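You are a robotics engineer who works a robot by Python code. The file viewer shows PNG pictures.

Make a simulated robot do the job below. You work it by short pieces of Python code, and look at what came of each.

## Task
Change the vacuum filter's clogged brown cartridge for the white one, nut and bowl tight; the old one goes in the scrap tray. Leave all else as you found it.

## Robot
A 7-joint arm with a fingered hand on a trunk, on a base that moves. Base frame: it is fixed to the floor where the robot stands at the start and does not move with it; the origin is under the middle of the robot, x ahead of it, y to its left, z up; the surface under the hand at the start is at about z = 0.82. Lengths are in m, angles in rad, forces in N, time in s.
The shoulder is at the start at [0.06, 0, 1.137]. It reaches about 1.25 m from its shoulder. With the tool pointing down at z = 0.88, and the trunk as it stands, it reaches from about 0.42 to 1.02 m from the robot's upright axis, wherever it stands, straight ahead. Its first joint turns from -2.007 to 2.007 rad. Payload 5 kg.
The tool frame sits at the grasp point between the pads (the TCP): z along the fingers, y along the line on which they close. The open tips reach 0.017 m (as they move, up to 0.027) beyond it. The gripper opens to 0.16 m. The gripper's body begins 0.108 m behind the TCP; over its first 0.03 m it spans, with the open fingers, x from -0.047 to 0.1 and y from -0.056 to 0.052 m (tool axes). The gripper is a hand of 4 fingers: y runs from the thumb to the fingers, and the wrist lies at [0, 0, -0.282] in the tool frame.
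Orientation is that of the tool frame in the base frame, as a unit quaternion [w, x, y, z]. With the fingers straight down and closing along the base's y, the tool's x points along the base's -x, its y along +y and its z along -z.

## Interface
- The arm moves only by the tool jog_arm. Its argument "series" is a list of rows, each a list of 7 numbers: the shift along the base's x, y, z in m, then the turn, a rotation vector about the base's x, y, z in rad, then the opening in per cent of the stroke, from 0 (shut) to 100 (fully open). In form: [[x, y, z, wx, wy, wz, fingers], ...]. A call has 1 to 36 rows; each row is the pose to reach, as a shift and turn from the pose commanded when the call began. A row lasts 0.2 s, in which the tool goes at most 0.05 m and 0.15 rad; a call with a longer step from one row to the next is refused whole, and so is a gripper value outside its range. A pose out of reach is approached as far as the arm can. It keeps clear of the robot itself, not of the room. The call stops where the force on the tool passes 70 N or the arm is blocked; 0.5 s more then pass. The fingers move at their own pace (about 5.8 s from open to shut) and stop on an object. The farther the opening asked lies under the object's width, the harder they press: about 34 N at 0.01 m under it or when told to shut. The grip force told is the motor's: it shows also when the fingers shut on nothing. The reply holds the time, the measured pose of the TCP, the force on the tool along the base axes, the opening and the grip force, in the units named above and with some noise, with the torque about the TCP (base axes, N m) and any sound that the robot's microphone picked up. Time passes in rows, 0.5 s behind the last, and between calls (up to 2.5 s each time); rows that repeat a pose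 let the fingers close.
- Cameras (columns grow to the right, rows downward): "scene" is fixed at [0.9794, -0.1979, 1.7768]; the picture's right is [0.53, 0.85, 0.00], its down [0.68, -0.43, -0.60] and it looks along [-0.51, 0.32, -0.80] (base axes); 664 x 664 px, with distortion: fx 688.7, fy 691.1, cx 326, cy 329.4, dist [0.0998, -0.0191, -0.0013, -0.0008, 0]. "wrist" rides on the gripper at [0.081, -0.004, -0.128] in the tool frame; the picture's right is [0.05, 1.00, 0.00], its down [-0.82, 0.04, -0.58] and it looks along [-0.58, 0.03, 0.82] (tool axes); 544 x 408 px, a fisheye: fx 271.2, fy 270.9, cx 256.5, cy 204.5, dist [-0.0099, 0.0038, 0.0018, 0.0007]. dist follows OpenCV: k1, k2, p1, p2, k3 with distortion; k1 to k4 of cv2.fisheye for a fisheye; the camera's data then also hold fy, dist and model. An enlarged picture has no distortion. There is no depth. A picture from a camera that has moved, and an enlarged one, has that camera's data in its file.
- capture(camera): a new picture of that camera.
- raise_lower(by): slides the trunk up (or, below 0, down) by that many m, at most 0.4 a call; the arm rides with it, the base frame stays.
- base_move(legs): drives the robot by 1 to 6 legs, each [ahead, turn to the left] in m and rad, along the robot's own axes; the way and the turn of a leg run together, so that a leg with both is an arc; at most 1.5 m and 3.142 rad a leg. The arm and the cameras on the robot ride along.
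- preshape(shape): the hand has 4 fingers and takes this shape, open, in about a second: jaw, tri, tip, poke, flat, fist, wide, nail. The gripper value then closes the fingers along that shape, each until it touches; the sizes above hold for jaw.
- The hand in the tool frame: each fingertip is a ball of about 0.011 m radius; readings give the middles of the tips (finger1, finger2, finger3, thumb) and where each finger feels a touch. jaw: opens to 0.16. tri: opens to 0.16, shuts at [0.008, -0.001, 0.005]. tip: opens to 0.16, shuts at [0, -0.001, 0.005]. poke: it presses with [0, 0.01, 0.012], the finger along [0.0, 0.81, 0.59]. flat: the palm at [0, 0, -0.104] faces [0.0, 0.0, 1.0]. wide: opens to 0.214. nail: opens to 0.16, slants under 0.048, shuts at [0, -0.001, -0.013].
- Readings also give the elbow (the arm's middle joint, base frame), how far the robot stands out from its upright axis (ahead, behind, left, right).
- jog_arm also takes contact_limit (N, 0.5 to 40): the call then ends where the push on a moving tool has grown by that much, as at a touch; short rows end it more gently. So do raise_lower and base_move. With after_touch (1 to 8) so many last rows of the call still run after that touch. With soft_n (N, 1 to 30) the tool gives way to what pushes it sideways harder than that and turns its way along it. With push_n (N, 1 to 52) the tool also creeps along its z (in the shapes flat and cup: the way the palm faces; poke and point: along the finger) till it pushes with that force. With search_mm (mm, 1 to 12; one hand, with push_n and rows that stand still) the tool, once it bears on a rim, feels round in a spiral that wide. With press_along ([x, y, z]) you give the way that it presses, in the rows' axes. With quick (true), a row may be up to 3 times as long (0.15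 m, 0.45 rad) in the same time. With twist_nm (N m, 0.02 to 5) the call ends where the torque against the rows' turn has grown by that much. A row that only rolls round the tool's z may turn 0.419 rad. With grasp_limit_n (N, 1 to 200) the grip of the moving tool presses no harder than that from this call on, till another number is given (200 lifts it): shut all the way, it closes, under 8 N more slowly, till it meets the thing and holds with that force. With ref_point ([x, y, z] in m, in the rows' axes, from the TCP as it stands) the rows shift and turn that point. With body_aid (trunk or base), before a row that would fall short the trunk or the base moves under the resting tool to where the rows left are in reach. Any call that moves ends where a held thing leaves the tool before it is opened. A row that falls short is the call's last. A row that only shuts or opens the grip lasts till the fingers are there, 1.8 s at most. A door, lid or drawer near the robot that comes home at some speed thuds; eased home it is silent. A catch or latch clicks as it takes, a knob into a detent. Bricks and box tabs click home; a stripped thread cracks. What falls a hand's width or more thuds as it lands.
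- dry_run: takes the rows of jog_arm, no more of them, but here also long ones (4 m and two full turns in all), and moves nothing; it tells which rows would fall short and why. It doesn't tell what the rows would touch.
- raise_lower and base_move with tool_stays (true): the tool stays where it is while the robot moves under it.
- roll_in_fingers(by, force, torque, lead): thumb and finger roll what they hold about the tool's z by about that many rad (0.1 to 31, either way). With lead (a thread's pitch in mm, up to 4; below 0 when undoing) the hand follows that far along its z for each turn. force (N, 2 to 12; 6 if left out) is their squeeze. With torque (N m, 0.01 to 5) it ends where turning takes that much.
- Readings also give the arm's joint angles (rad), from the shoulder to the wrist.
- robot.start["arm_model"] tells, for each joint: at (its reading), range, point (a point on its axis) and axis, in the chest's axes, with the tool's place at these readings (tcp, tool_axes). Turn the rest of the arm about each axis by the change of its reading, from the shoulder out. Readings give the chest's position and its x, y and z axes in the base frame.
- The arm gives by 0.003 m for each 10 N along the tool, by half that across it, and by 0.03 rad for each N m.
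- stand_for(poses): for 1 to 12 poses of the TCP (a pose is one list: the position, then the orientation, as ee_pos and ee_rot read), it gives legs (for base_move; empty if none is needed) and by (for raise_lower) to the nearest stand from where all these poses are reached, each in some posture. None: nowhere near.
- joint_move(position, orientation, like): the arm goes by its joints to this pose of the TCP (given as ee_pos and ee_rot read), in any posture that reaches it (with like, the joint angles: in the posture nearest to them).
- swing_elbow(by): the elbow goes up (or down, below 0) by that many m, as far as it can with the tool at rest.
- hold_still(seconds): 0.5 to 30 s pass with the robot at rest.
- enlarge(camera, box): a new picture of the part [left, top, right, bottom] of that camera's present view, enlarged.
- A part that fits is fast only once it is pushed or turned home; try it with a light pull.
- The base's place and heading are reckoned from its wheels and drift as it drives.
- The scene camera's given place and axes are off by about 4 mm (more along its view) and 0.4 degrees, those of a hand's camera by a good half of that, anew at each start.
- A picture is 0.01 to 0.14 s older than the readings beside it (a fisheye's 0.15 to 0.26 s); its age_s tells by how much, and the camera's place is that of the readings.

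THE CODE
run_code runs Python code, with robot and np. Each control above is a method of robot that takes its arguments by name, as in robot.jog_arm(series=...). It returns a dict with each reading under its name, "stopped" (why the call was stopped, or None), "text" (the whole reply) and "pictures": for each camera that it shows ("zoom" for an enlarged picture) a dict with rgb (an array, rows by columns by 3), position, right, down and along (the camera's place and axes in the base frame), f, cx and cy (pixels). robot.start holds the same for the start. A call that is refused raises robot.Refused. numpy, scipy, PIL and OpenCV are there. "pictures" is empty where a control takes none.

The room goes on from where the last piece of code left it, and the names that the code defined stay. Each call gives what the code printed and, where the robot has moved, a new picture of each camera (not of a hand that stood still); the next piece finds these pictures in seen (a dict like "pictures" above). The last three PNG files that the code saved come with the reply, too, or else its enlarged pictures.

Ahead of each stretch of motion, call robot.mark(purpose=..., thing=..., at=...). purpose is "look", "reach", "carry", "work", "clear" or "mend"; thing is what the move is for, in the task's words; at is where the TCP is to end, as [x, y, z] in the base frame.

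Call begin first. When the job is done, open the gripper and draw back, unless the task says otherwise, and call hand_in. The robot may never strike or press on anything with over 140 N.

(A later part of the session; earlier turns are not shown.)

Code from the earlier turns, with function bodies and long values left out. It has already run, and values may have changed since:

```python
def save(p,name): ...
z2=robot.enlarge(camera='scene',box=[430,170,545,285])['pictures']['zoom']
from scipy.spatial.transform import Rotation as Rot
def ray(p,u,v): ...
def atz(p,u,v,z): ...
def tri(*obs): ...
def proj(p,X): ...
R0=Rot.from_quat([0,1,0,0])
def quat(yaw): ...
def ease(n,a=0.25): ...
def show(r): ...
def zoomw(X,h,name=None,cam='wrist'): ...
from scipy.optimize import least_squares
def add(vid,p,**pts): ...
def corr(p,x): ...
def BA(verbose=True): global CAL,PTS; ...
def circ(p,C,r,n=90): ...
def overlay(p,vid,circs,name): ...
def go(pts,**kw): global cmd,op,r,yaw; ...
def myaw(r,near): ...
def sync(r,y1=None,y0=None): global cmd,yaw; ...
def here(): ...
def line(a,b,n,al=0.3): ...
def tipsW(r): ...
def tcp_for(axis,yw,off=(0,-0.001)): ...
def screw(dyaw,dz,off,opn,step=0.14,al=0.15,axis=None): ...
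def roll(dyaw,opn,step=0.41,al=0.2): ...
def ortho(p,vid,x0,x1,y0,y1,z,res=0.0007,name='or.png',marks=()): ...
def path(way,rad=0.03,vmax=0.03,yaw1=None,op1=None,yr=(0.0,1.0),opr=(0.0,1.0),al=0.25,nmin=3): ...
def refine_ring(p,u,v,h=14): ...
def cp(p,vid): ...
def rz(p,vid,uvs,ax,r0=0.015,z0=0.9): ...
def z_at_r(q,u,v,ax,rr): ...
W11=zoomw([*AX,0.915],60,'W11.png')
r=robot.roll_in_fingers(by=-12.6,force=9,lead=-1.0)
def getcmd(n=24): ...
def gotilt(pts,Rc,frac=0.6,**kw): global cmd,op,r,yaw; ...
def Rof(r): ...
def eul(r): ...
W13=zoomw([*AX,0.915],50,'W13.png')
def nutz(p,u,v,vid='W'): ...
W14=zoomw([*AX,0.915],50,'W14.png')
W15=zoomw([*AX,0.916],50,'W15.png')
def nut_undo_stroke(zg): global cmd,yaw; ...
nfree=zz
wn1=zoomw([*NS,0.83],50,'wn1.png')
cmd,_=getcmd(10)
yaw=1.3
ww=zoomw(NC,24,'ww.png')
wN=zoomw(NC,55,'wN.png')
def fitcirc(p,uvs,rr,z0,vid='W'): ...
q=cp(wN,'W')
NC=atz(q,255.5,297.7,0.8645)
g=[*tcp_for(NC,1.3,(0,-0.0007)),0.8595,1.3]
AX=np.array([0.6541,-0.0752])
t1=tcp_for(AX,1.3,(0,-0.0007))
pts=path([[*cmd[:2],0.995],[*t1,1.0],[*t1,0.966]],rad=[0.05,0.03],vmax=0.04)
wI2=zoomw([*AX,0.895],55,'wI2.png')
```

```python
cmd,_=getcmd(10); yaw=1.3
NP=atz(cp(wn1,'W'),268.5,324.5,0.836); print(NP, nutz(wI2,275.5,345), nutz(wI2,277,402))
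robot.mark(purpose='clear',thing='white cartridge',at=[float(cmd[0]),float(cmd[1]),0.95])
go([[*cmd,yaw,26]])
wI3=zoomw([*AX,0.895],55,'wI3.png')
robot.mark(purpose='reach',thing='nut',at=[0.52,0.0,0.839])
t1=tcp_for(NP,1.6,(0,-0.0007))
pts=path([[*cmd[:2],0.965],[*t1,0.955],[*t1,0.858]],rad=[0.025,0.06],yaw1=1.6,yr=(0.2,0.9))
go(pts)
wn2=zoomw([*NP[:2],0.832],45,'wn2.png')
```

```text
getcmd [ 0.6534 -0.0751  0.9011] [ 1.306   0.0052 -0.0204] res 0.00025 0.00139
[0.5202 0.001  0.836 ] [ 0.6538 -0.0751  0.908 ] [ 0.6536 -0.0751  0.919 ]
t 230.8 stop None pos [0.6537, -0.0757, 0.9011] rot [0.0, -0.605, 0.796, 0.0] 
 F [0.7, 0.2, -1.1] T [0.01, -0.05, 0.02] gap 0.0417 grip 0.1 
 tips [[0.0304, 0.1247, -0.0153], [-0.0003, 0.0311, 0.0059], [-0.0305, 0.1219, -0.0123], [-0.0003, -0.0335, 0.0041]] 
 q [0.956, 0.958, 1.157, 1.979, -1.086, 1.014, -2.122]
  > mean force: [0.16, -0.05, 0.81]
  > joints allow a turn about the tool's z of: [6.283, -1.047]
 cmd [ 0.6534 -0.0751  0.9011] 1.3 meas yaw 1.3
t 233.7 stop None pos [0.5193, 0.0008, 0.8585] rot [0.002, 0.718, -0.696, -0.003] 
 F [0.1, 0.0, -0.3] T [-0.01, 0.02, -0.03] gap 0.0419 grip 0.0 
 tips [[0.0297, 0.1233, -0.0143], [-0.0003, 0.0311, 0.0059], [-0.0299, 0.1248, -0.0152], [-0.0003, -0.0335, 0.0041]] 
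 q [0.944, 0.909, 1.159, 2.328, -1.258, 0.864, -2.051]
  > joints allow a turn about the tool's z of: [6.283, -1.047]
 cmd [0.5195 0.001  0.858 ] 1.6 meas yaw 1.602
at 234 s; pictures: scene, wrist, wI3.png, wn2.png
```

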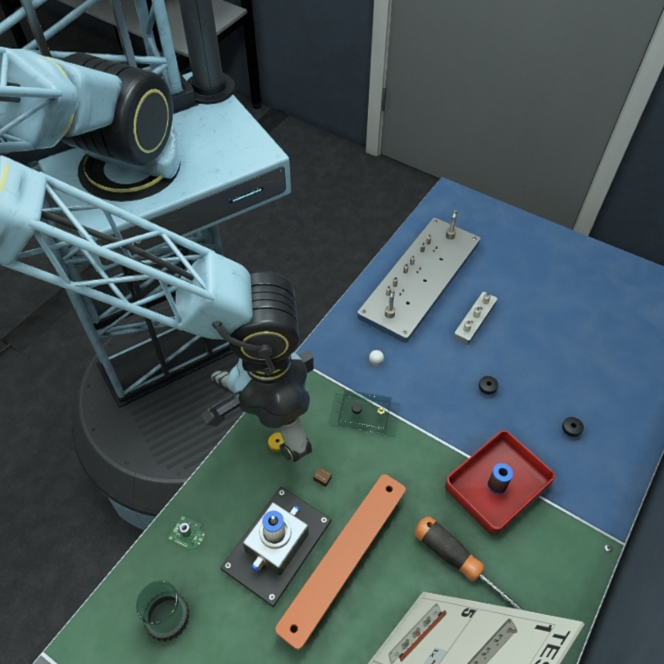

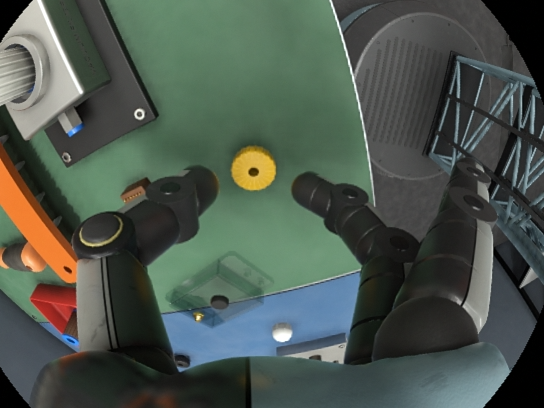

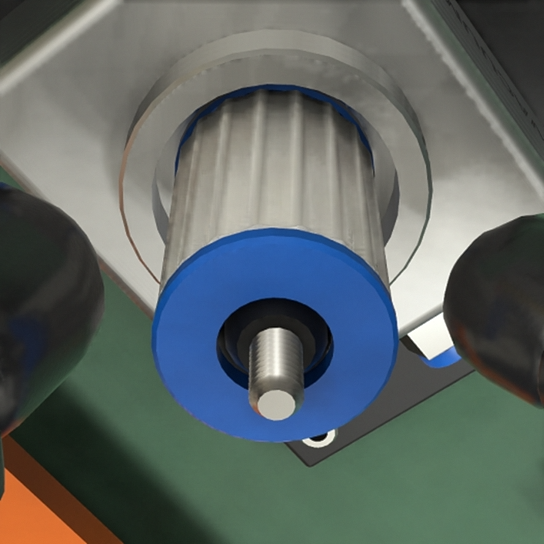

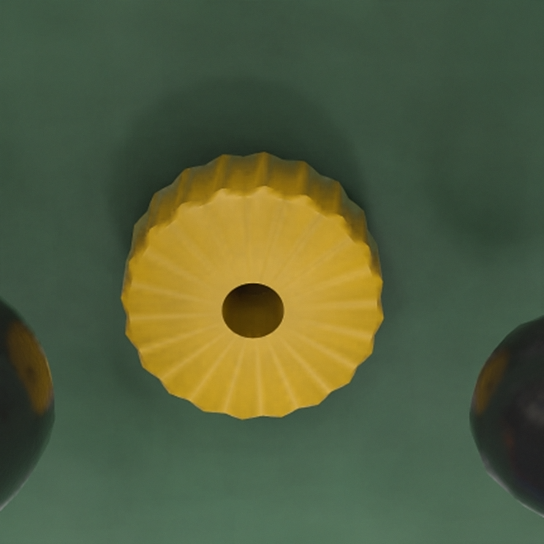

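```python
NP2=atz(cp(wn2,'W'),253,310.5,0.836); print(NP2)
NP=(NP+NP2)/2
g=[*tcp_for(NP,1.6,(0,-0.0007)),0.8387,1.6]
go(line(here(),[*g,24],5)+[[*g,0]]*2,grasp_limit_n=16)
wn3=zoomw([*NP[:2],0.83],50,'wn3.png')
if not r['stopped'] and r['finger_gap']>0.02:
    AX=np.array([0.6540,-0.0752])
    t1=tcp_for(AX,1.6,(0,-0.0005))
    robot.mark(purpose='carry',thing='nut',at=[float(t1[0]),float(t1[1]),0.932])
    go(path([[*cmd[:2],0.965],[*t1,0.972],[*t1,0.944]],rad=[0.06,0.022]))
    wn4=zoomw([*AX,0.925],60,'wn4.png')
```

```text
[0.5219 0.0015 0.836 ]
t 236.8 stop None pos [0.5218, 0.002, 0.8389] rot [0.0, 0.718, -0.696, 0.0] 
 F [2.1, 0.0, 2.8] T [0.04, -0.15, 0.01] gap 0.0215 grip 16.4 
 tips [[0.0303, 0.1091, -0.0031], [-0.0007, 0.02, 0.0062], [-0.0301, 0.1085, -0.0027], [-0.0006, -0.0251, 0.0037]] 
 q [0.915, 0.93, 1.112, 2.327, -1.311, 0.84, -2.016]
  > mean force: [1.68, 0.01, 2.48]
  > touch: [-, [-0.0003, 0.0123, 0.0057], -, [0.0004, -0.0166, 0.0071]]
  > joints allow a turn about the tool's z of: [6.283, -1.047]
 cmd [0.5203 0.0012 0.8387] 1.6 meas yaw 1.602
t 239.7 stop None pos [0.6535, -0.0755, 0.9417] rot [0.002, 0.717, -0.697, -0.001] 
 F [-0.2, -1.0, -0.1] T [0.03, 0.08, 0.01] gap 0.0217 grip 15.9 
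 tips [[0.0306, 0.0991, 0.0028], [-0.0007, 0.02, 0.0062], [-0.0293, 0.0951, 0.0037], [-0.0006, -0.0251, 0.0037]] 
 q [1.005, 0.955, 1.26, 1.967, -1.059, 1.105, -2.436]
  > touch: [-, [0.0001, 0.0117, 0.0064], -, [-0.0002, -0.0148, 0.0043]]
  > joints allow a turn about the tool's z of: [6.283, -0.698]
 cmd [ 0.6535 -0.0752  0.944 ] 1.6 meas yaw 1.599
at 240 s; pictures: scene, wrist, wn3.png, wn4.png
```

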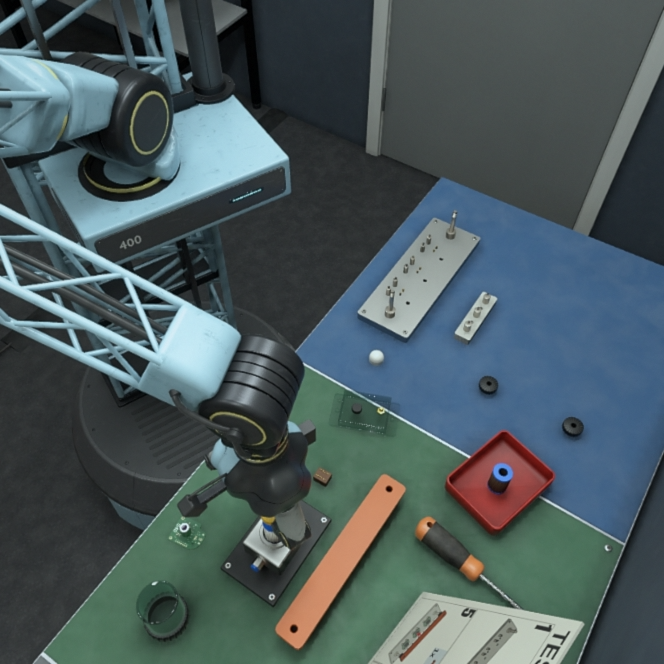

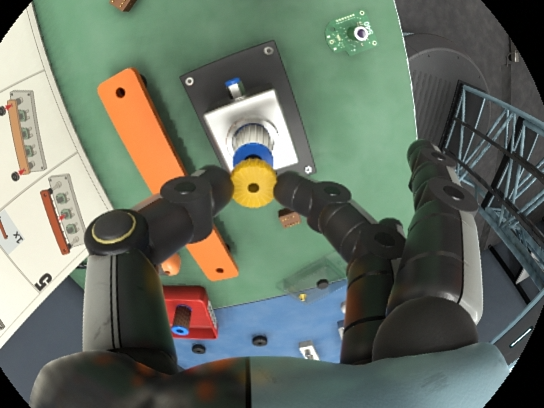

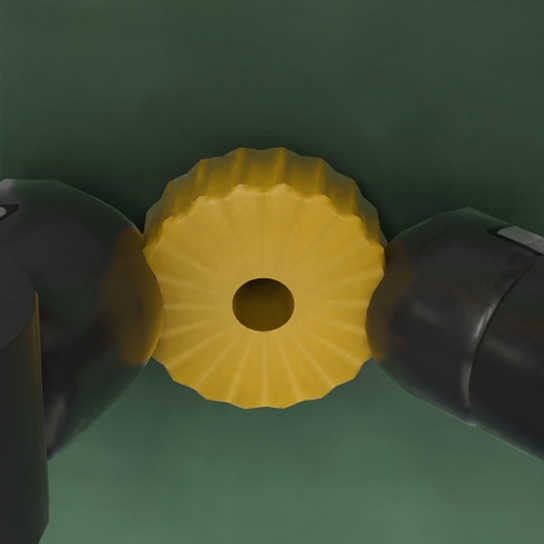

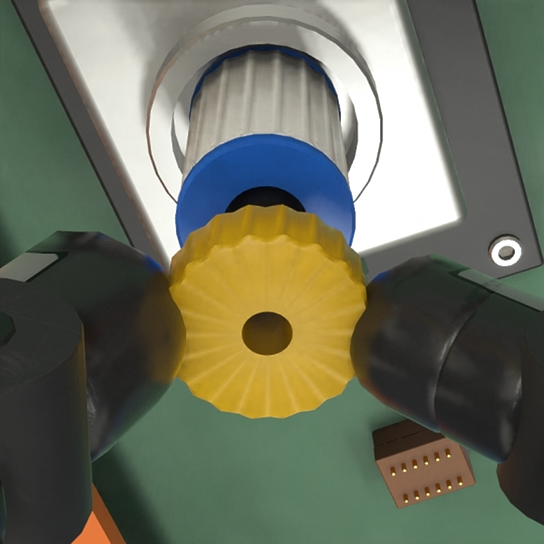

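```python
from scipy.ndimage import map_coordinates, gaussian_filter
def edgepts(p,q,C,rr,angs,chan,w=0.0012,sign=0):
    im=gaussian_filter(chan(p['rgb'].astype(float)),0.8); out=[]
    for a in angs:
        rs=np.linspace(rr-w,rr+w,81); uv=proj(q,np.array(C)+np.stack([rs*np.cos(a),rs*np.sin(a),0*rs],1))
        g_=np.gradient(map_coordinates(im,[uv[:,1],uv[:,0]],order=3)); g_=np.abs(g_) if sign==0 else g_*sign
        out.append(uv[np.argmax(g_)])
    return np.array(out)
yel=lambda a:(a[...,0]-a[...,2])/(a.sum(2)+30); lum=lambda a:a.mean(2)
def fitnut(p,u,v,z0):
    q=cp(p,'W'); C=atz(q,u,v,z0); far=np.arctan2(*(C-q['position'])[1::-1])
    for _ in range(3):
        H=edgepts(p,q,C,0.0034,np.linspace(0,6.28,40),lum,0.0008,1)
        O=edgepts(p,q,C,0.014,far+np.linspace(-0.785,0.785,100),yel,0.0012,-1)
        f=lambda x:[np.linalg.norm(atz(q,*e_,x[2])[:2]-x[:2])-x[3] for e_ in H]+[0.5*(np.linalg.norm(atz(q,*e_,x[2])[:2]-x[:2])-0.0140) for e_ in O]
        x=least_squares(f,[*C,0.0034],x_scale=0.001).x; C=x[:3]
    return x
def fitcollar(p):
    q=cp(p,'W'); C=np.array([*AX,0.8715]); near=np.arctan2(*(q['position']-C)[1::-1])
    for _ in range(2):
        O=edgepts(p,q,C,0.0212,np.r_[near+np.linspace(-2.0,-1.1,20),near+np.linspace(1.1,2.0,20),near+np.linspace(-0.5,0.5,10)],lum,0.0012)
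        x=least_squares(lambda x:[np.linalg.norm(atz(q,*e_,0.8715)[:2]-x[:2])-x[2] for e_ in O],[*C[:2],0.0212],x_scale=0.001,loss='soft_l1',f_scale=0.0002).x; C[:2]=x[:2]
    return x
for nm,p,u,v,z0 in [('W14',W14,272.5,332,0.9245),('W15',W15,277,338,0.9255),('W13',W13,270,332,0.9245),('W11',W11,270,329,0.924),('free',nfree,271,339,0.931),('now',wn4,267,333.5,0.9405),('wn3',wn3,263,304.5,0.836)]:
    a_=fitnut(p,u,v,z0); b_=fitcollar(p) if nm!='wn3' else a_; print(nm,a_,b_,'diff',a_[:2]-b_[:2],'at z0',atz(cp(p,'W'),u,v,z0),'camz',p['position'][2]-0.128)
q=cp(wn4,'W'); print('cap',fitcirc(wn4,[(176,215),(355,215),(266,137)],0.0139,0.908))
wn5=zoomw([*AX,0.936],36,'wn5.png')
```

```text
W14 [ 0.6543 -0.0715  0.9183  0.0033] [ 0.6542 -0.0743  0.0211] diff [0.0001 0.0029] at z0 [ 0.6541 -0.0757  0.9245] camz 0.9252999999999999
W15 [ 0.6548 -0.0724  0.9221  0.0034] [ 0.6546 -0.0733  0.0213] diff [0.0002 0.0009] at z0 [ 0.6541 -0.0744  0.9255] camz 0.9269999999999999
W13 [ 0.6566 -0.0721  0.9191  0.0034] [ 0.6546 -0.0746  0.0212] diff [0.002  0.0025] at z0 [ 0.6546 -0.0747  0.9245] camz 0.941
W11 [ 0.6565 -0.0745  0.9219  0.0033] [ 0.655  -0.0753  0.0215] diff [0.0015 0.0008] at z0 [ 0.6551 -0.0751  0.924 ] camz 0.926
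free [ 0.6542 -0.0719  0.9269  0.0035] [ 0.6538 -0.0731  0.0213] diff [0.0004 0.0012] at z0 [ 0.6543 -0.0744  0.931 ] camz 0.9348
now [ 0.6548 -0.0751  0.9373  0.0034] [ 0.6554 -0.0762  0.021 ] diff [-0.0006  0.0011] at z0 [ 0.6548 -0.077   0.9405] camz 0.943
wn3 [0.5221 0.0009 0.8339 0.0034] [0.5221 0.0009 0.8339 0.0034] diff [0. 0.] at z0 [ 0.5221 -0.0004  0.836 ] camz 0.8386
cap [ 0.6551 -0.0766  0.9069]
at 240 s; pictures: wn5.png
```

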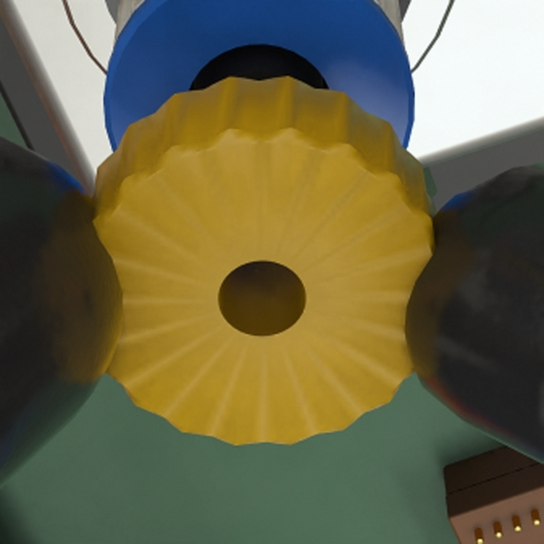

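```python
t1=cmd[:2]+[0.0003,0.0006]
pts=[[*t1,z,yaw,0] for z in np.linspace(0.9425,0.929,10)]
go(pts,contact_limit=2.0)
wn6=zoomw([*AX,0.92],50,'wn6.png')
```

```text
t 241.7 stop stopped in row 7: the force on the tool changed by as much as was asked; the commanded pose now lies on the row's line, as far along as the tool got pos [0.6539, -0.0756, 0.9368] rot [0.002, 0.717, -0.697, 0.001] 
 F [0.8, 0.2, 0.8] T [-0.02, 0.01, 0.01] gap 0.0217 grip 16.2 
 tips [[0.0306, 0.0991, 0.0028], [-0.0007, 0.02, 0.0062], [-0.0293, 0.0951, 0.0037], [-0.0006, -0.0251, 0.0037]] 
 q [0.998, 0.96, 1.248, 1.969, -1.068, 1.094, -2.429]
  > touch: [-, [0.0001, 0.0127, 0.0058], -, [0.0001, -0.0148, 0.004]]
  > joints allow a turn about the tool's z of: [6.283, -0.698]
  > stopped in row 7: the force on the tool changed by as much as was asked; the commanded pose now lies on the row's line, as far along as the tool got
 cmd [ 0.6539 -0.0756  0.9368] 1.599 meas yaw 1.599
at 242 s; pictures: scene, wrist, wn6.png
```

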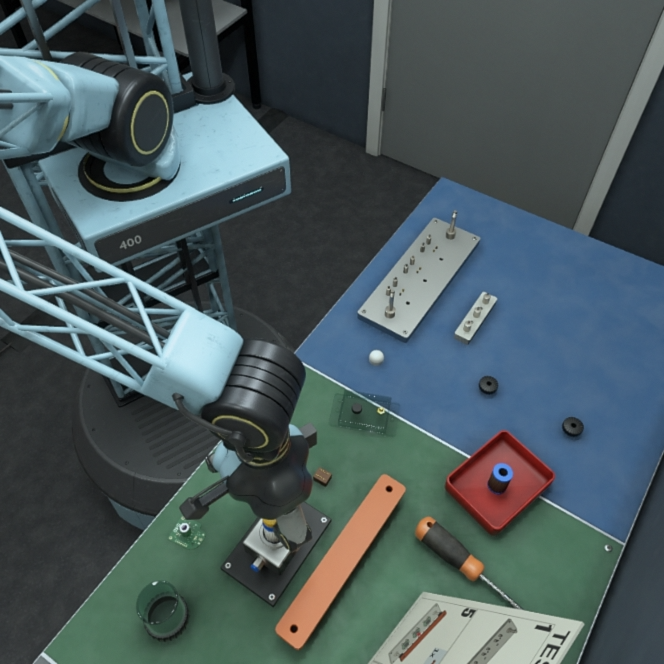

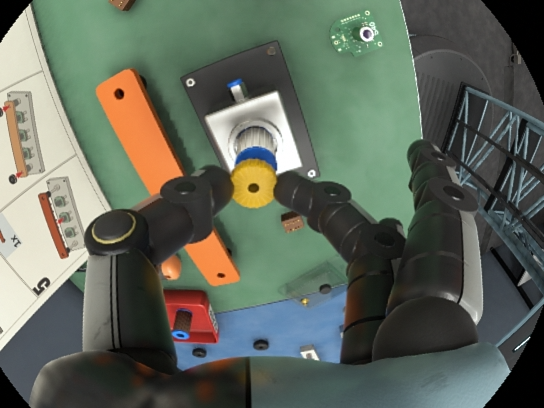

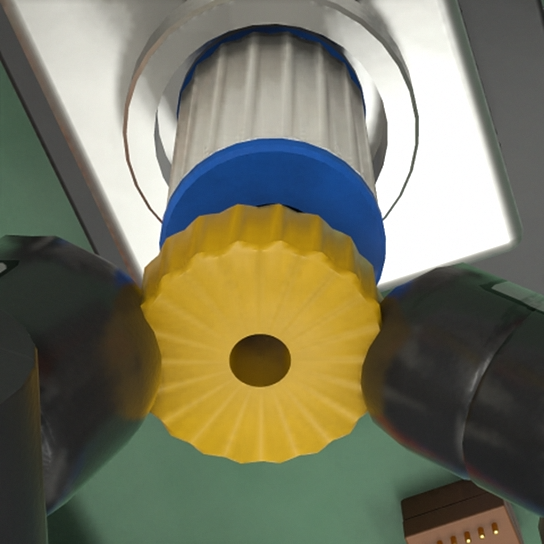

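```python
cmd,_=getcmd(10); yaw=1.6
def truepose(name=None,h=110):
    p=zoomw([*AX,0.84],h,name); q=cp(p,'W'); ob=[]
    for k in ('sA','sB','sC','sD'):
        u,v=proj(q,PTS[k])[0]
        try:
            a,b=refine_ring(p,u,v,14)
            if np.hypot(a-u,b-v)<7: ob.append((k,a,b))
        except Exception as ex: pass
    def f(x):
        qq=dict(q); qq['position']=q['position']+x
        return np.concatenate([proj(qq,PTS[k])[0]-[a,b] for k,a,b in ob]+[x/0.002*0.5])
    s_=least_squares(f,np.zeros(3),x_scale=0.001); print('screws',[o[0] for o in ob],'shift',s_.x,'res',s_.fun[:-3].round(1)); return s_.x
sh=truepose('tp.png')
def hole(p,u,v,z0):
    q=cp(p,'W'); C=atz(q,u,v,z0)
    for _ in range(2):
        H=edgepts(p,q,C,0.0034,np.linspace(0,6.283,40,endpoint=False),lum,0.0008,1); C=np.mean([atz(q,*e_,z0) for e_ in H],0)
    return C
for nm,p,u,v,dz in [('now',wn6,260,360,0.0028),('hover',wn4,267,333.5,0.0028),('free',nfree,271,339,0.0018),('W14',W14,272.5,332,0.001),('W15',W15,277,338,0.001)]:
    cz=p['position'][2]-0.128; a_=hole(p,u,v,cz-dz); b_=fitcollar(p); print(nm,'camz',round(cz,4),a_,b_,a_[:2]-b_[:2])
sb=zoomw([*AX,0.92],56,'sb.png','scene')
```

```text
getcmd [ 0.6538 -0.0746  0.9362] [ 1.5944 -0.0005 -0.0061] res 0.00027 0.00114
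screws ['sA', 'sB', 'sC'] shift [ 0.0008 -0.0006 -0.0006] res [ 0.7 -0.4 -0.7 -0.6  0.2  0.9]
now camz 0.9378 [ 0.655 -0.075  0.935] [ 0.6535 -0.0736  0.0211] [ 0.0014 -0.0013]
hover camz 0.943 [ 0.6549 -0.0768  0.9402] [ 0.6554 -0.0762  0.021 ] [-0.0006 -0.0006]
free camz 0.9348 [ 0.6544 -0.0757  0.933 ] [ 0.6538 -0.0731  0.0213] [ 0.0007 -0.0026]
W14 camz 0.9253 [ 0.6541 -0.0754  0.9243] [ 0.6542 -0.0743  0.0211] [-0.0001 -0.001 ]
W15 camz 0.927 [ 0.6541 -0.0747  0.926 ] [ 0.6546 -0.0733  0.0213] [-0.0006 -0.0014]
at 242 s; pictures: scene, wrist, tp.png, sb.png
```

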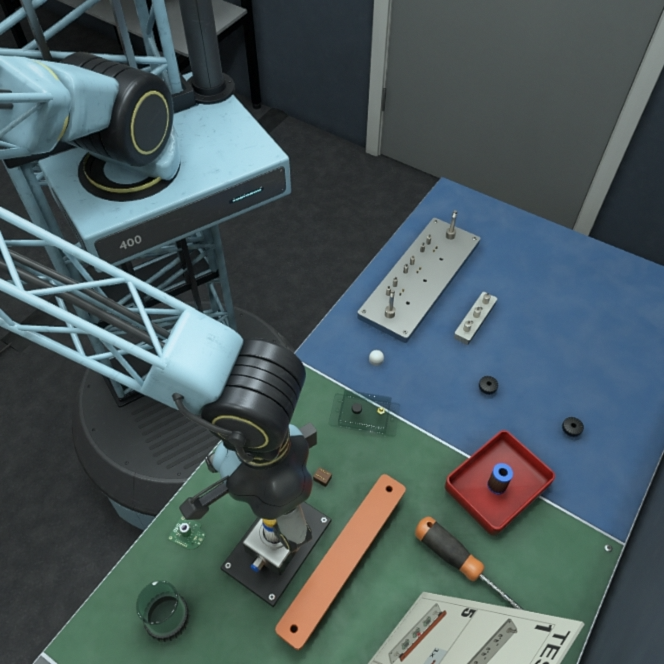

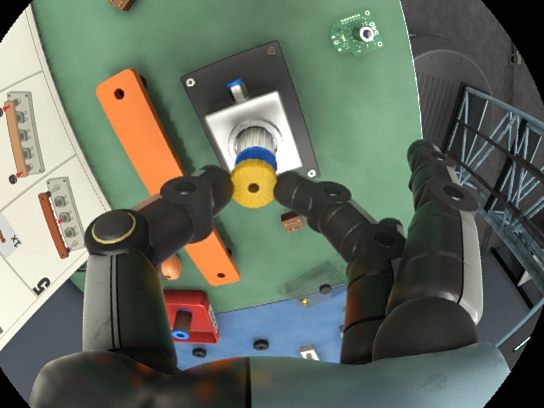

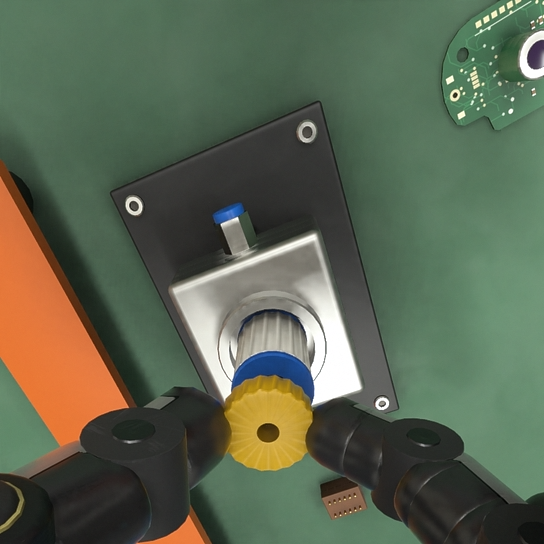

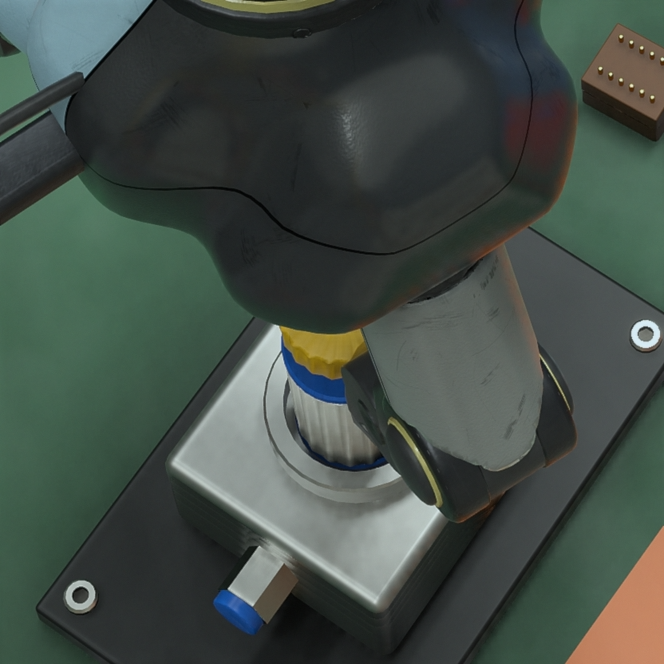

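```python
t1=cmd[:2]+[-0.0016,0.0002]
pts=[[*(cmd[:2]+t1)/2,0.9368,yaw,0],[*t1,0.9368,yaw,0]]+[[*t1,z,yaw,0] for z in np.linspace(0.9360,0.929,8)]
go(pts,contact_limit=2.5)
wn6=zoomw([*AX,0.92],50,'wn6.png')
sh=truepose()
```

```text
t 244.2 stop stopped in row 10: the force on the tool changed by as much as was asked; the commanded pose now lies on the row's line, as far along as the tool got pos [0.6518, -0.0757, 0.9298] rot [0.003, 0.717, -0.697, 0.0] 
 F [-0.5, 0.1, -1.4] T [0.01, -0.02, 0.0] gap 0.0216 grip 16.1 
 tips [[0.0306, 0.0991, 0.0028], [-0.0007, 0.02, 0.0062], [-0.0293, 0.0951, 0.0037], [-0.0006, -0.0251, 0.0037]] 
 q [0.995, 0.962, 1.239, 1.974, -1.075, 1.086, -2.424]
  > touch: [-, [0.0001, 0.0121, 0.0062], -, [0.0001, -0.0151, 0.0043]]
  > joints allow a turn about the tool's z of: [6.283, -0.698]
  > stopped in row 10: the force on the tool changed by as much as was asked; the commanded pose now lies on the row's line, as far along as the tool got
 cmd [ 0.6518 -0.0757  0.9298] 1.599 meas yaw 1.599
screws ['sA', 'sB', 'sC'] shift [-0.0004 -0.0001 -0.0009] res [ 0.4 -0.1 -0.7 -0.5  0.4  0.6]
at 244 s; pictures: scene, wrist, wn6.png
```

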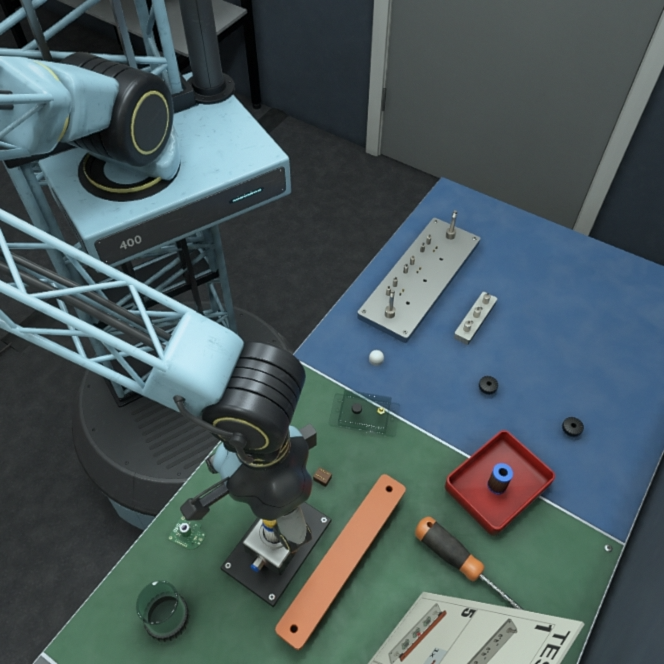

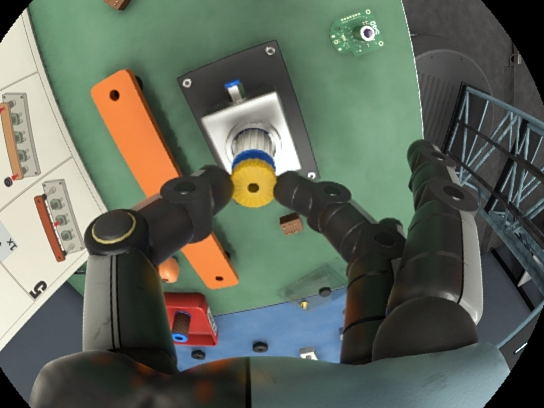

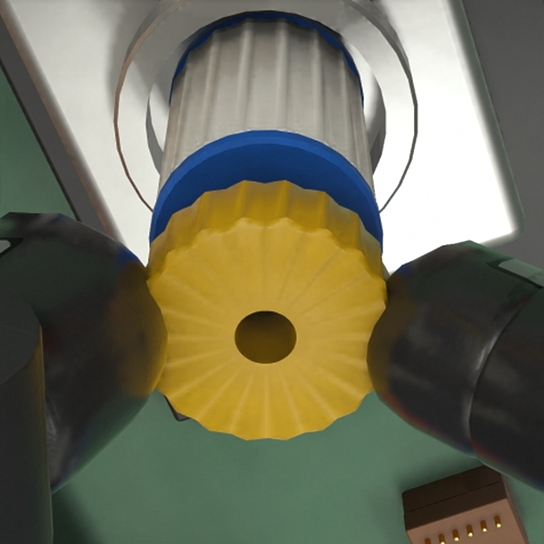

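```python
cmd,_=getcmd(10); yaw=1.6
AX=np.array([0.6539,-0.0751])
off=(Rot.from_rotvec([0,0,yaw])*R0).inv().apply([*(AX-cmd[:2]),0])[:2]; print(off)
pts=screw(-4.8,-0.0008,off,0,step=0.148,al=0.1); z0=cmd[2]
for i,p in enumerate(pts): p[2]-=0.0013*min(1,(i+1)/3)
print(len(pts))
robot.mark(purpose='work',thing='nut',at=[float(v) for v in pts[-1][:3]])
go(pts,twist_nm=0.25)
wn7=zoomw([*AX,0.92],50,'wn7.png')
if not r['stopped']:
    pts=screw(-1.35,-0.0002,off,0,step=0.148,al=0.15); l=pts[-1]
    pts+=[[l[0],l[1],l[2]+0.0026,l[3],0]]*3
    go(pts,twist_nm=0.25)
    wn8=zoomw([*AX,0.92],50,'wn8.png')
```

```text
getcmd [ 0.6522 -0.0743  0.9311] [ 1.5955 -0.0011 -0.0102] res 0.00025 0.00123
[ 0.0008 -0.0017]
35
t 251.6 stop None pos [0.6527, -0.0772, 0.9284] rot [0.002, 0.999, -0.032, 0.001] 
 F [-2.5, -3.5, 2.6] T [-0.05, 0.02, 0.03] gap 0.0216 grip 16.2 
 tips [[0.0306, 0.0991, 0.0028], [-0.0007, 0.02, 0.0062], [-0.0293, 0.0951, 0.0037], [0.0, -0.0242, 0.0035]] 
 q [0.278, 0.52, 0.185, 1.976, -0.155, 0.656, 1.642]
  > touch: [-, [0.0002, 0.0123, 0.0068], -, [0.001, -0.0149, 0.0042]]
  > joints allow a turn about the tool's z of: [2.443, -5.411]
 cmd [ 0.653  -0.0767  0.929 ] -3.2 meas yaw -3.206
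t 254.4 stop None pos [0.6526, -0.0741, 0.929] rot [0.0, 0.763, -0.647, 0.0] 
 F [-1.2, 0.5, -3.1] T [0.0, 0.05, 0.01] gap 0.0213 grip 16.2 
 tips [[0.0306, 0.0991, 0.0028], [-0.0007, 0.02, 0.0062], [-0.0293, 0.0951, 0.0037], [0.0, -0.0248, 0.0043]] 
 q [0.007, 0.517, -0.145, 1.976, 0.112, 0.656, 2.754]
  > mean force: [0.0, -0.35, -3.83]
  > touch: [-, [-0.0003, 0.0125, 0.0051], -, [0.0008, -0.0148, 0.0041]]
  > joints allow a turn about the tool's z of: [1.047, -6.283]
 cmd [ 0.6521 -0.0746  0.9314] -4.55 meas yaw -4.548
at 254 s; pictures: scene, wrist, wn7.png, wn8.png
```

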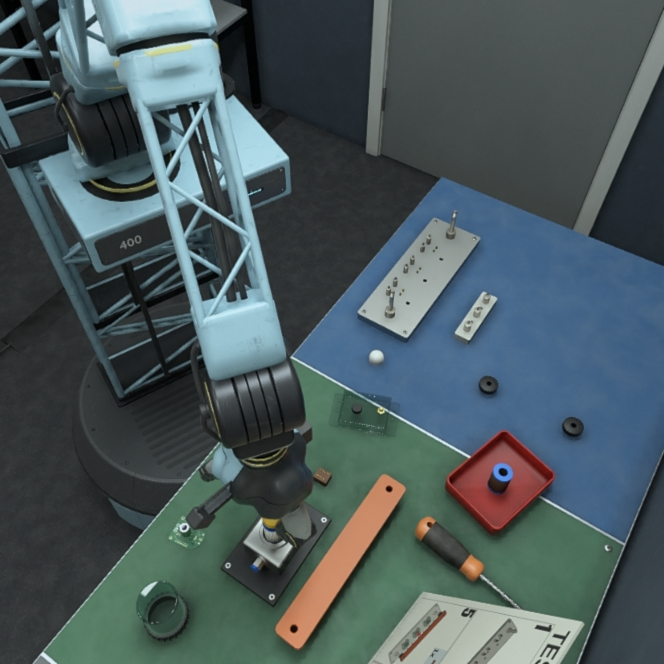

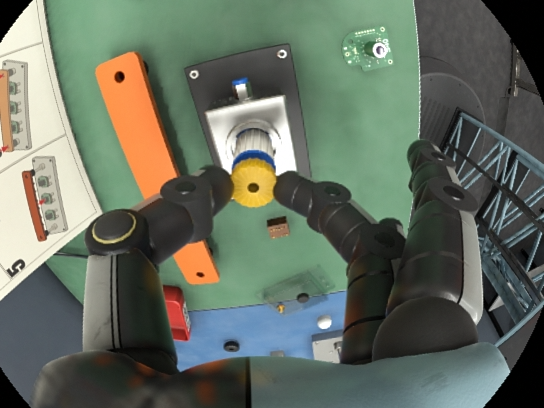

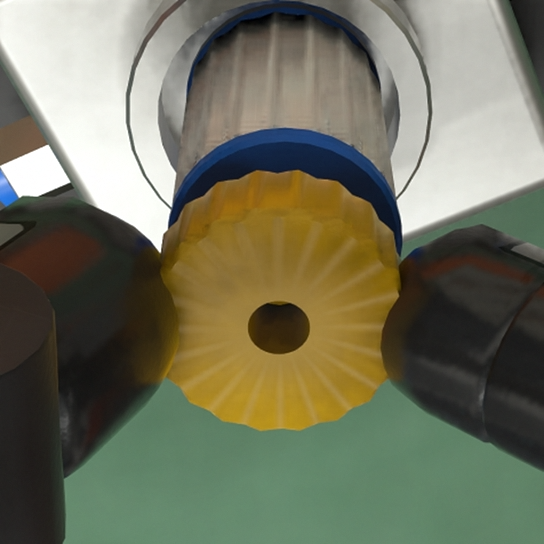

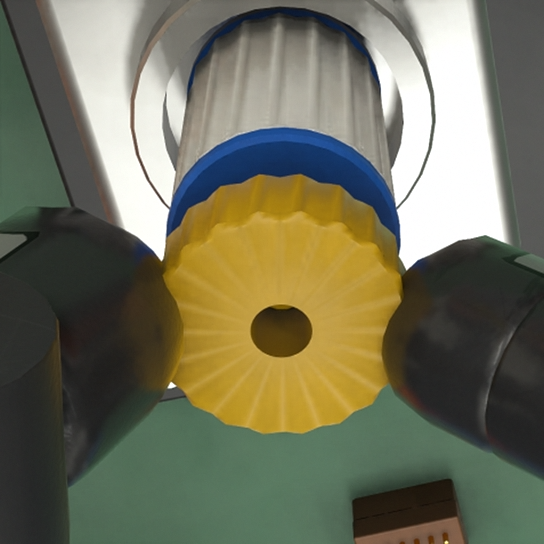

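```python
def nut_do_stroke(zg,step=0.36,tw=0.15,F=16):
    global cmd,yaw
    c0,y0=cmd.copy(),yaw
    pts=[[*cmd,yaw,26],[*AX,zg,yaw+0.08,26]]
    cmd=np.array([*AX,zg]); yaw+=0.08
    pts+=roll(1.5-yaw,26,step=0.38,al=0.15)+[[*AX,zg,1.5,0]]*2; cmd,yaw=c0,y0
    robot.mark(purpose='work',thing='nut',at=[float(AX[0]),float(AX[1]),float(zg)])
    go(pts,grasp_limit_n=F)
    if r['stopped'] or r['finger_gap']<0.019: return 'bad'
    c0,y0=cmd.copy(),yaw
    cmd=cmd-[0,0,0.0007]; yaw-=0.05
    pts=[[*cmd,yaw,0]]+roll(-4.55-yaw,0,step=step,al=0.15); cmd,yaw=c0,y0
    go(pts,twist_nm=tw)
    return 'stopped' if r['stopped'] else 'ok'
AX=np.array([0.6539,-0.0753]); zg=0.9278
for i in range(2):
    st=nut_do_stroke(zg); print('==',st); zg-=0.001
    zz=zoomw([*AX,zg-0.01],50,'n%d.png'%i)
    if st!='ok': break
```

```text
t 261.8 stop None pos [0.6546, -0.0745, 0.929] rot [0.001, -0.682, 0.731, 0.001] 
 F [-0.2, 0.9, -0.7] T [-0.04, 0.02, -0.06] gap 0.024 grip 15.5 
 tips [[0.0315, 0.1048, 0.0002], [-0.0003, 0.0216, 0.0064], [-0.0296, 0.1054, 0.0], [-0.0002, -0.0228, 0.0039]] 
 q [0.988, 0.956, 1.22, 1.97, -1.066, 1.066, -2.337]
  > mean force: [0.38, 1.1, -0.21]
  > touch: [-, [0.0011, 0.0141, 0.0061], -, [-0.0004, -0.0138, 0.0032]]
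  > joints allow a turn about the tool's z of: [6.283, -0.698]
 cmd [ 0.6539 -0.0753  0.9278] 1.5 meas yaw 1.501
t 266.1 stop None pos [0.6542, -0.0758, 0.9265] rot [0.003, 0.762, -0.648, -0.001] 
 F [0.1, -0.4, 0.1] T [-0.01, 0.02, 0.03] gap 0.0237 grip 15.7 
 tips [[0.0303, 0.0979, 0.0048], [-0.0003, 0.0216, 0.0064], [-0.0304, 0.0982, 0.0044], [-0.0002, -0.0228, 0.0039]] 
 q [-0.002, 0.529, -0.155, 1.969, 0.124, 0.658, 2.747]
  > touch: [-, [0.0014, 0.0135, 0.0053], -, [-0.0003, -0.0148, 0.0037]]
  > joints allow a turn about the tool's z of: [1.047, -6.283]
 cmd [ 0.6539 -0.0753  0.9271] -4.55 meas yaw -4.551
== ok
t 273.4 stop None pos [0.654, -0.0759, 0.9269] rot [-0.001, -0.683, 0.73, 0.0] 
 F [0.4, -0.2, 0.5] T [-0.01, 0.03, 0.01] gap 0.023 grip 16.1 
 tips [[0.0299, 0.1047, 0.0004], [0.0004, 0.0211, 0.0056], [-0.0294, 0.1082, -0.0017], [-0.0002, -0.0228, 0.0039]] 
 q [0.99, 0.96, 1.223, 1.972, -1.073, 1.072, -2.334]
  > mean force: [-0.18, 0.12, 0.06]
  > touch: [-, [-0.0013, 0.0142, 0.0056], -, [0.0007, -0.0142, 0.0037]]
  > joints allow a turn about the tool's z of: [6.283, -0.698]
 cmd [ 0.6539 -0.0753  0.9268] 1.5 meas yaw 1.504
t 277.9 stop None pos [0.6539, -0.0759, 0.9261] rot [0.0, 0.759, -0.651, -0.001] 
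 F [-2.2, -1.1, -0.9] T [-0.02, 0.04, 0.01] gap 0.0232 grip 15.3 
 tips [[0.0297, 0.0949, 0.0036], [0.0004, 0.0211, 0.0056], [-0.0294, 0.0948, 0.0033], [-0.0006, -0.023, 0.0025]] 
 q [0.01, 0.525, -0.145, 1.97, 0.122, 0.656, 2.756]
  > touch: [-, [-0.0011, 0.0135, 0.0062], -, [0.0016, -0.0139, 0.0031]]
  > joints allow a turn about the tool's z of: [1.047, -6.283]
 cmd [ 0.6539 -0.0753  0.9261] -4.55 meas yaw -4.559
== ok
at 278 s; pictures: scene, wrist, n0.png, n1.png
```

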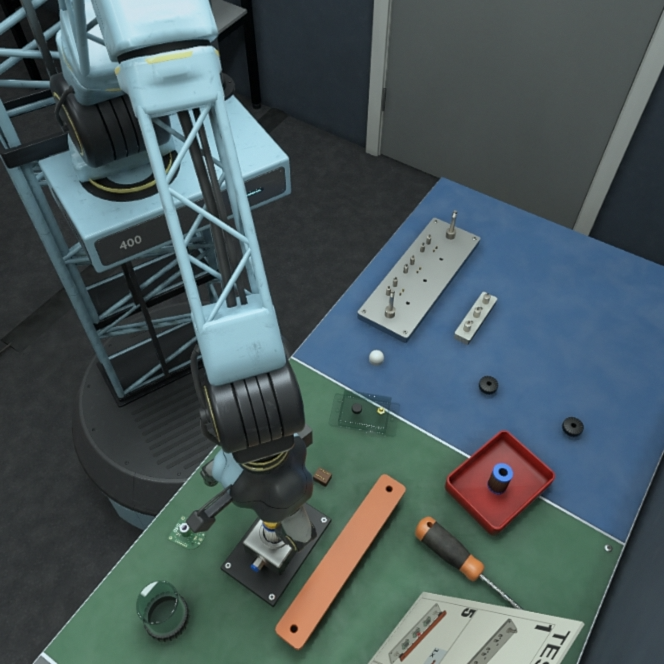

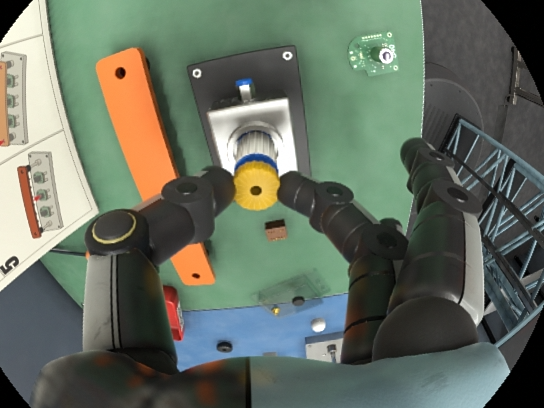

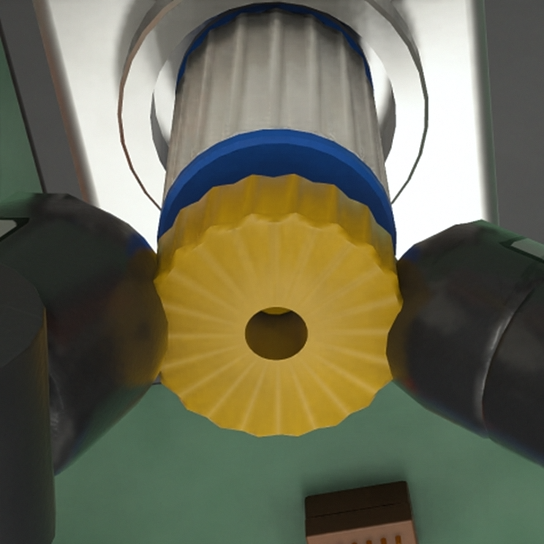

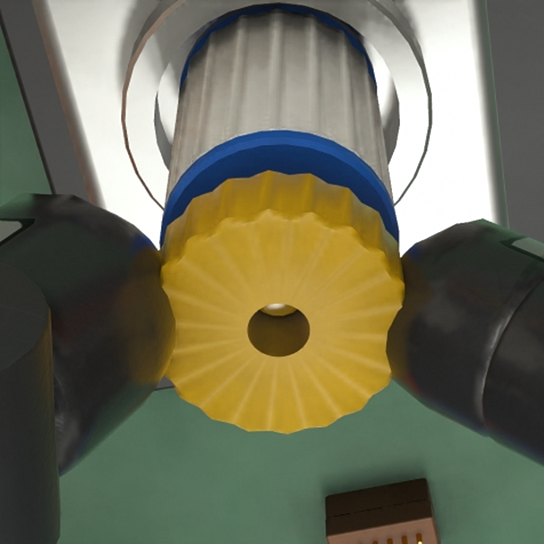

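```python
for i,stp in enumerate((0.3,0.16)):
    st=nut_do_stroke(zg,step=stp); print('==',st); zg-=0.0009
    zz=zoomw([*AX,zg-0.01],50,'n%d.png'%i)
    if st!='ok': break
```

```text
t 285.0 stop None pos [0.6526, -0.0746, 0.924] rot [-0.001, -0.681, 0.732, 0.002] 
 F [-0.8, 0.2, 0.0] T [-0.02, 0.03, 0.0] gap 0.0235 grip 15.4 
 tips [[0.0298, 0.1087, -0.0024], [0.0004, 0.0211, 0.0056], [-0.0304, 0.1081, -0.0022], [-0.0005, -0.0241, 0.0038]] 
 q [0.988, 0.962, 1.22, 1.972, -1.073, 1.068, -2.33]
  > mean force: [-0.38, 0.86, -0.34]
  > touch: [-, [0.0015, 0.0136, 0.0066], -, [-0.0001, -0.0143, 0.0042]]
  > joints allow a turn about the tool's z of: [6.283, -0.698]
 cmd [ 0.6539 -0.0753  0.9258] 1.5 meas yaw 1.499
t 290.3 stop None pos [0.653, -0.0748, 0.9235] rot [0.001, 0.761, -0.649, 0.0] 
 F [-1.8, -0.7, -0.1] T [0.0, 0.05, 0.01] gap 0.0216 grip 15.7 
 tips [[0.0308, 0.095, 0.0057], [0.0004, 0.0211, 0.0056], [-0.0306, 0.0938, 0.0036], [0.0001, -0.0229, 0.004]] 
 q [0.012, 0.529, -0.14, 1.972, 0.113, 0.649, 2.761]
  > touch: [-, [0.0005, 0.0143, 0.0066], -, [-0.0011, -0.0138, 0.0038]]
  > joints allow a turn about the tool's z of: [1.047, -6.283]
 cmd [ 0.6539 -0.0753  0.9251] -4.55 meas yaw -4.554
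== ok
t 297.6 stop None pos [0.653, -0.0749, 0.9237] rot [-0.001, -0.682, 0.731, 0.001] 
 F [-1.5, 0.5, 0.0] T [0.02, 0.03, 0.0] gap 0.0208 grip 15.6 
 tips [[0.0297, 0.1059, -0.0014], [0.0005, 0.0204, 0.0072], [-0.0295, 0.1072, -0.0009], [0.0001, -0.0229, 0.004]] 
 q [0.991, 0.969, 1.225, 1.972, -1.082, 1.073, -2.325]
  > mean force: [-1.36, 0.23, -0.2]
  > touch: [-, [-0.0013, 0.0143, 0.0065], -, [0.0015, -0.0139, 0.0039]]
  > joints allow a turn about the tool's z of: [6.283, -0.698]
 cmd [ 0.6539 -0.0753  0.9249] 1.5 meas yaw 1.501
Traceback (most recent call last):
  File "code48", line 3, in <module>
    st=nut_do_stroke(zg,step=stp); print('==',st); zg-=0.0009
  File "code47", line 14, in nut_do_stroke
    go(pts,twist_nm=tw)
    ~~^^^^^^^^^^^^^^^^^
  File "code8", line 6, in go
    r=robot.jog_arm(series=rows,**kw)
Refused: the rows must be a list of 1 to 36 entries
at 298 s; pictures: scene, wrist, n0.png
```

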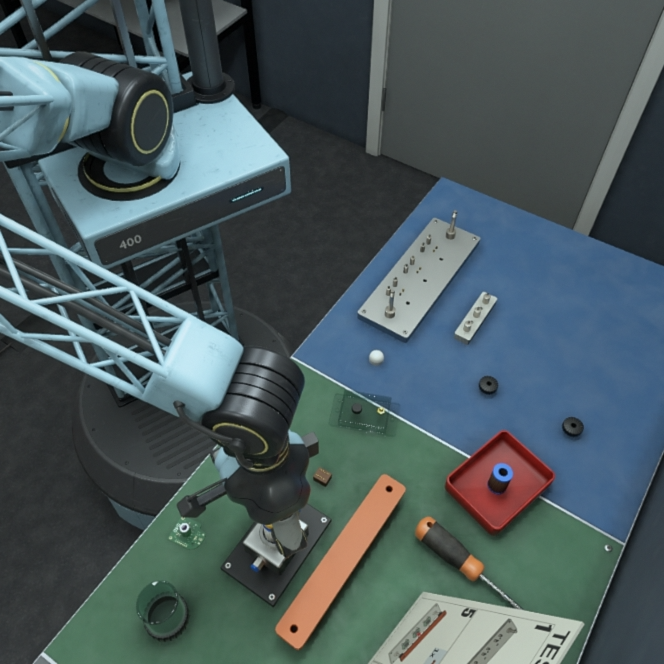

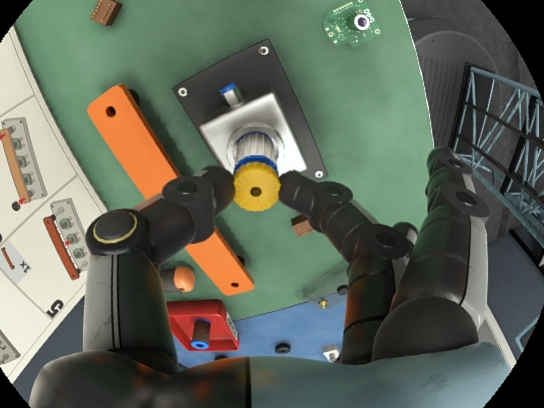

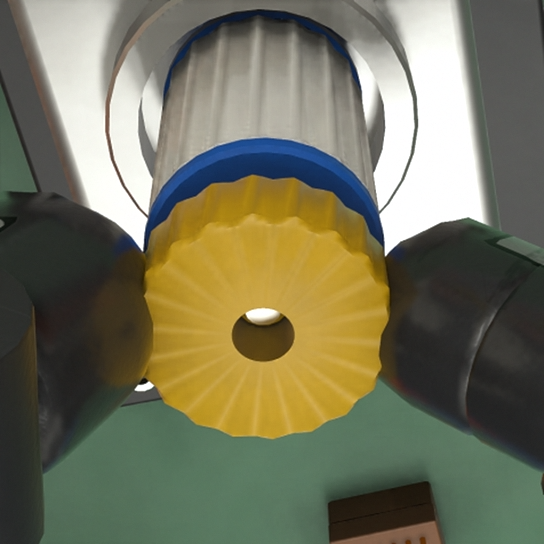

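```python
print(here())
pts=screw(-4.6,-0.0006,(0,0),0,step=0.14,al=0.08); print(len(pts))
go(pts,twist_nm=0.15)
zz=zoomw([*AX,0.915],50,'n0.png')
```

```text
[ 0.6539 -0.0753  0.9249  1.5     0.    ]
35
t 302.1 stop stopped in row 18: the torque grew by the amount asked; the commanded pose is now the measured one pos [0.653, -0.0748, 0.9235] rot [-0.003, 0.336, 0.942, 0.002] 
 F [0.7, -0.3, -0.1] T [0.05, -0.03, 0.18] gap 0.0209 grip 15.8 
 tips [[0.0301, 0.0979, 0.003], [0.0005, 0.0204, 0.0072], [-0.0295, 0.1028, 0.0024], [-0.0007, -0.0242, 0.0042]] 
 q [0.763, 0.688, 0.824, 1.97, -0.7, 0.799, -0.417]
  > touch: [-, [-0.001, 0.0126, 0.0072], -, [0.0005, -0.0135, 0.0045]]
  > joints allow a turn about the tool's z of: [4.887, -2.967]
  > stopped in row 18: the torque grew by the amount asked; the commanded pose is now the measured one
 cmd [ 0.653  -0.0748  0.9235] -0.685 meas yaw -0.685
at 302 s; pictures: scene, wrist, n0.png
```

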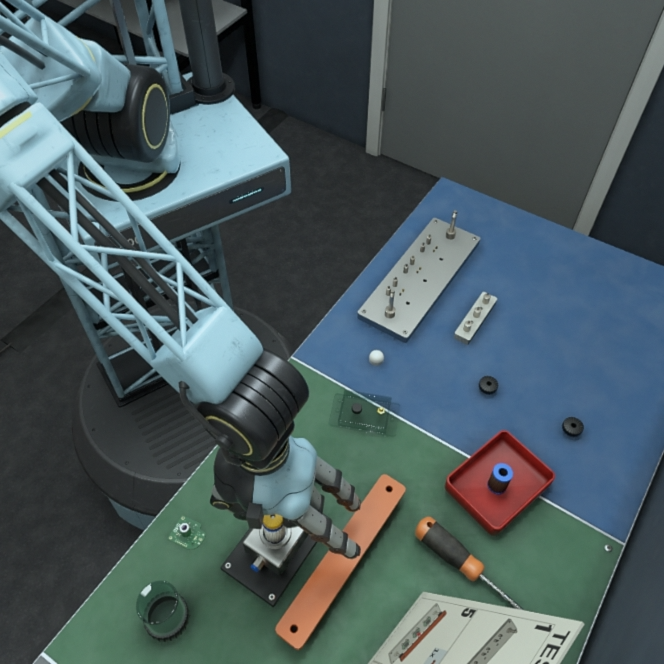

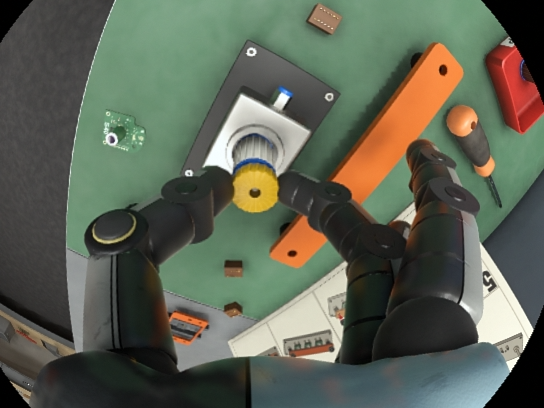

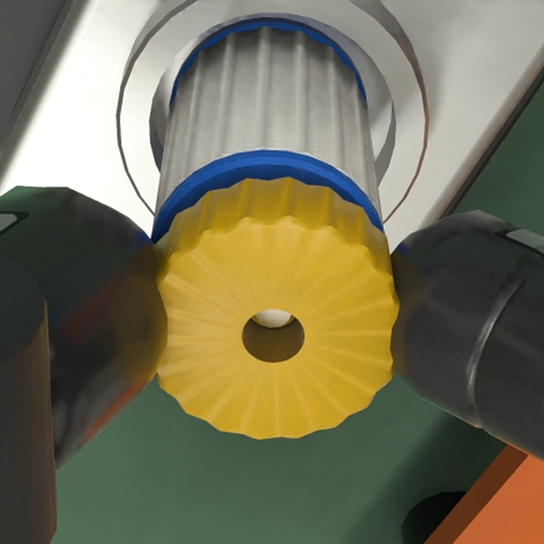

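```python
za=zoomw([*AX,0.92],36,'za.png')
pts=[[*cmd,yaw-0.035*(i+1),0] for i in range(14)]
go(pts,twist_nm=0.17)
zb=zoomw([*AX,0.92],36,'zb.png')
```

```text
t 306.0 stop None pos [0.6531, -0.0747, 0.9236] rot [-0.001, 0.554, 0.832, 0.001] 
 F [1.4, 2.8, 0.5] T [0.06, -0.07, 0.16] gap 0.0208 grip 15.7 
 tips [[0.0301, 0.0979, 0.003], [0.0005, 0.0204, 0.0072], [-0.0295, 0.1028, 0.0024], [-0.0007, -0.0242, 0.0042]] 
 q [0.684, 0.641, 0.714, 1.972, -0.604, 0.754, -0.007]
  > touch: [-, [-0.001, 0.0123, 0.007], -, [0.0008, -0.0143, 0.004]]
  > joints allow a turn about the tool's z of: [4.363, -3.491]
 cmd [ 0.653  -0.0748  0.9235] -1.175 meas yaw -1.175
at 306 s; pictures: scene, wrist, za.png, zb.png
```

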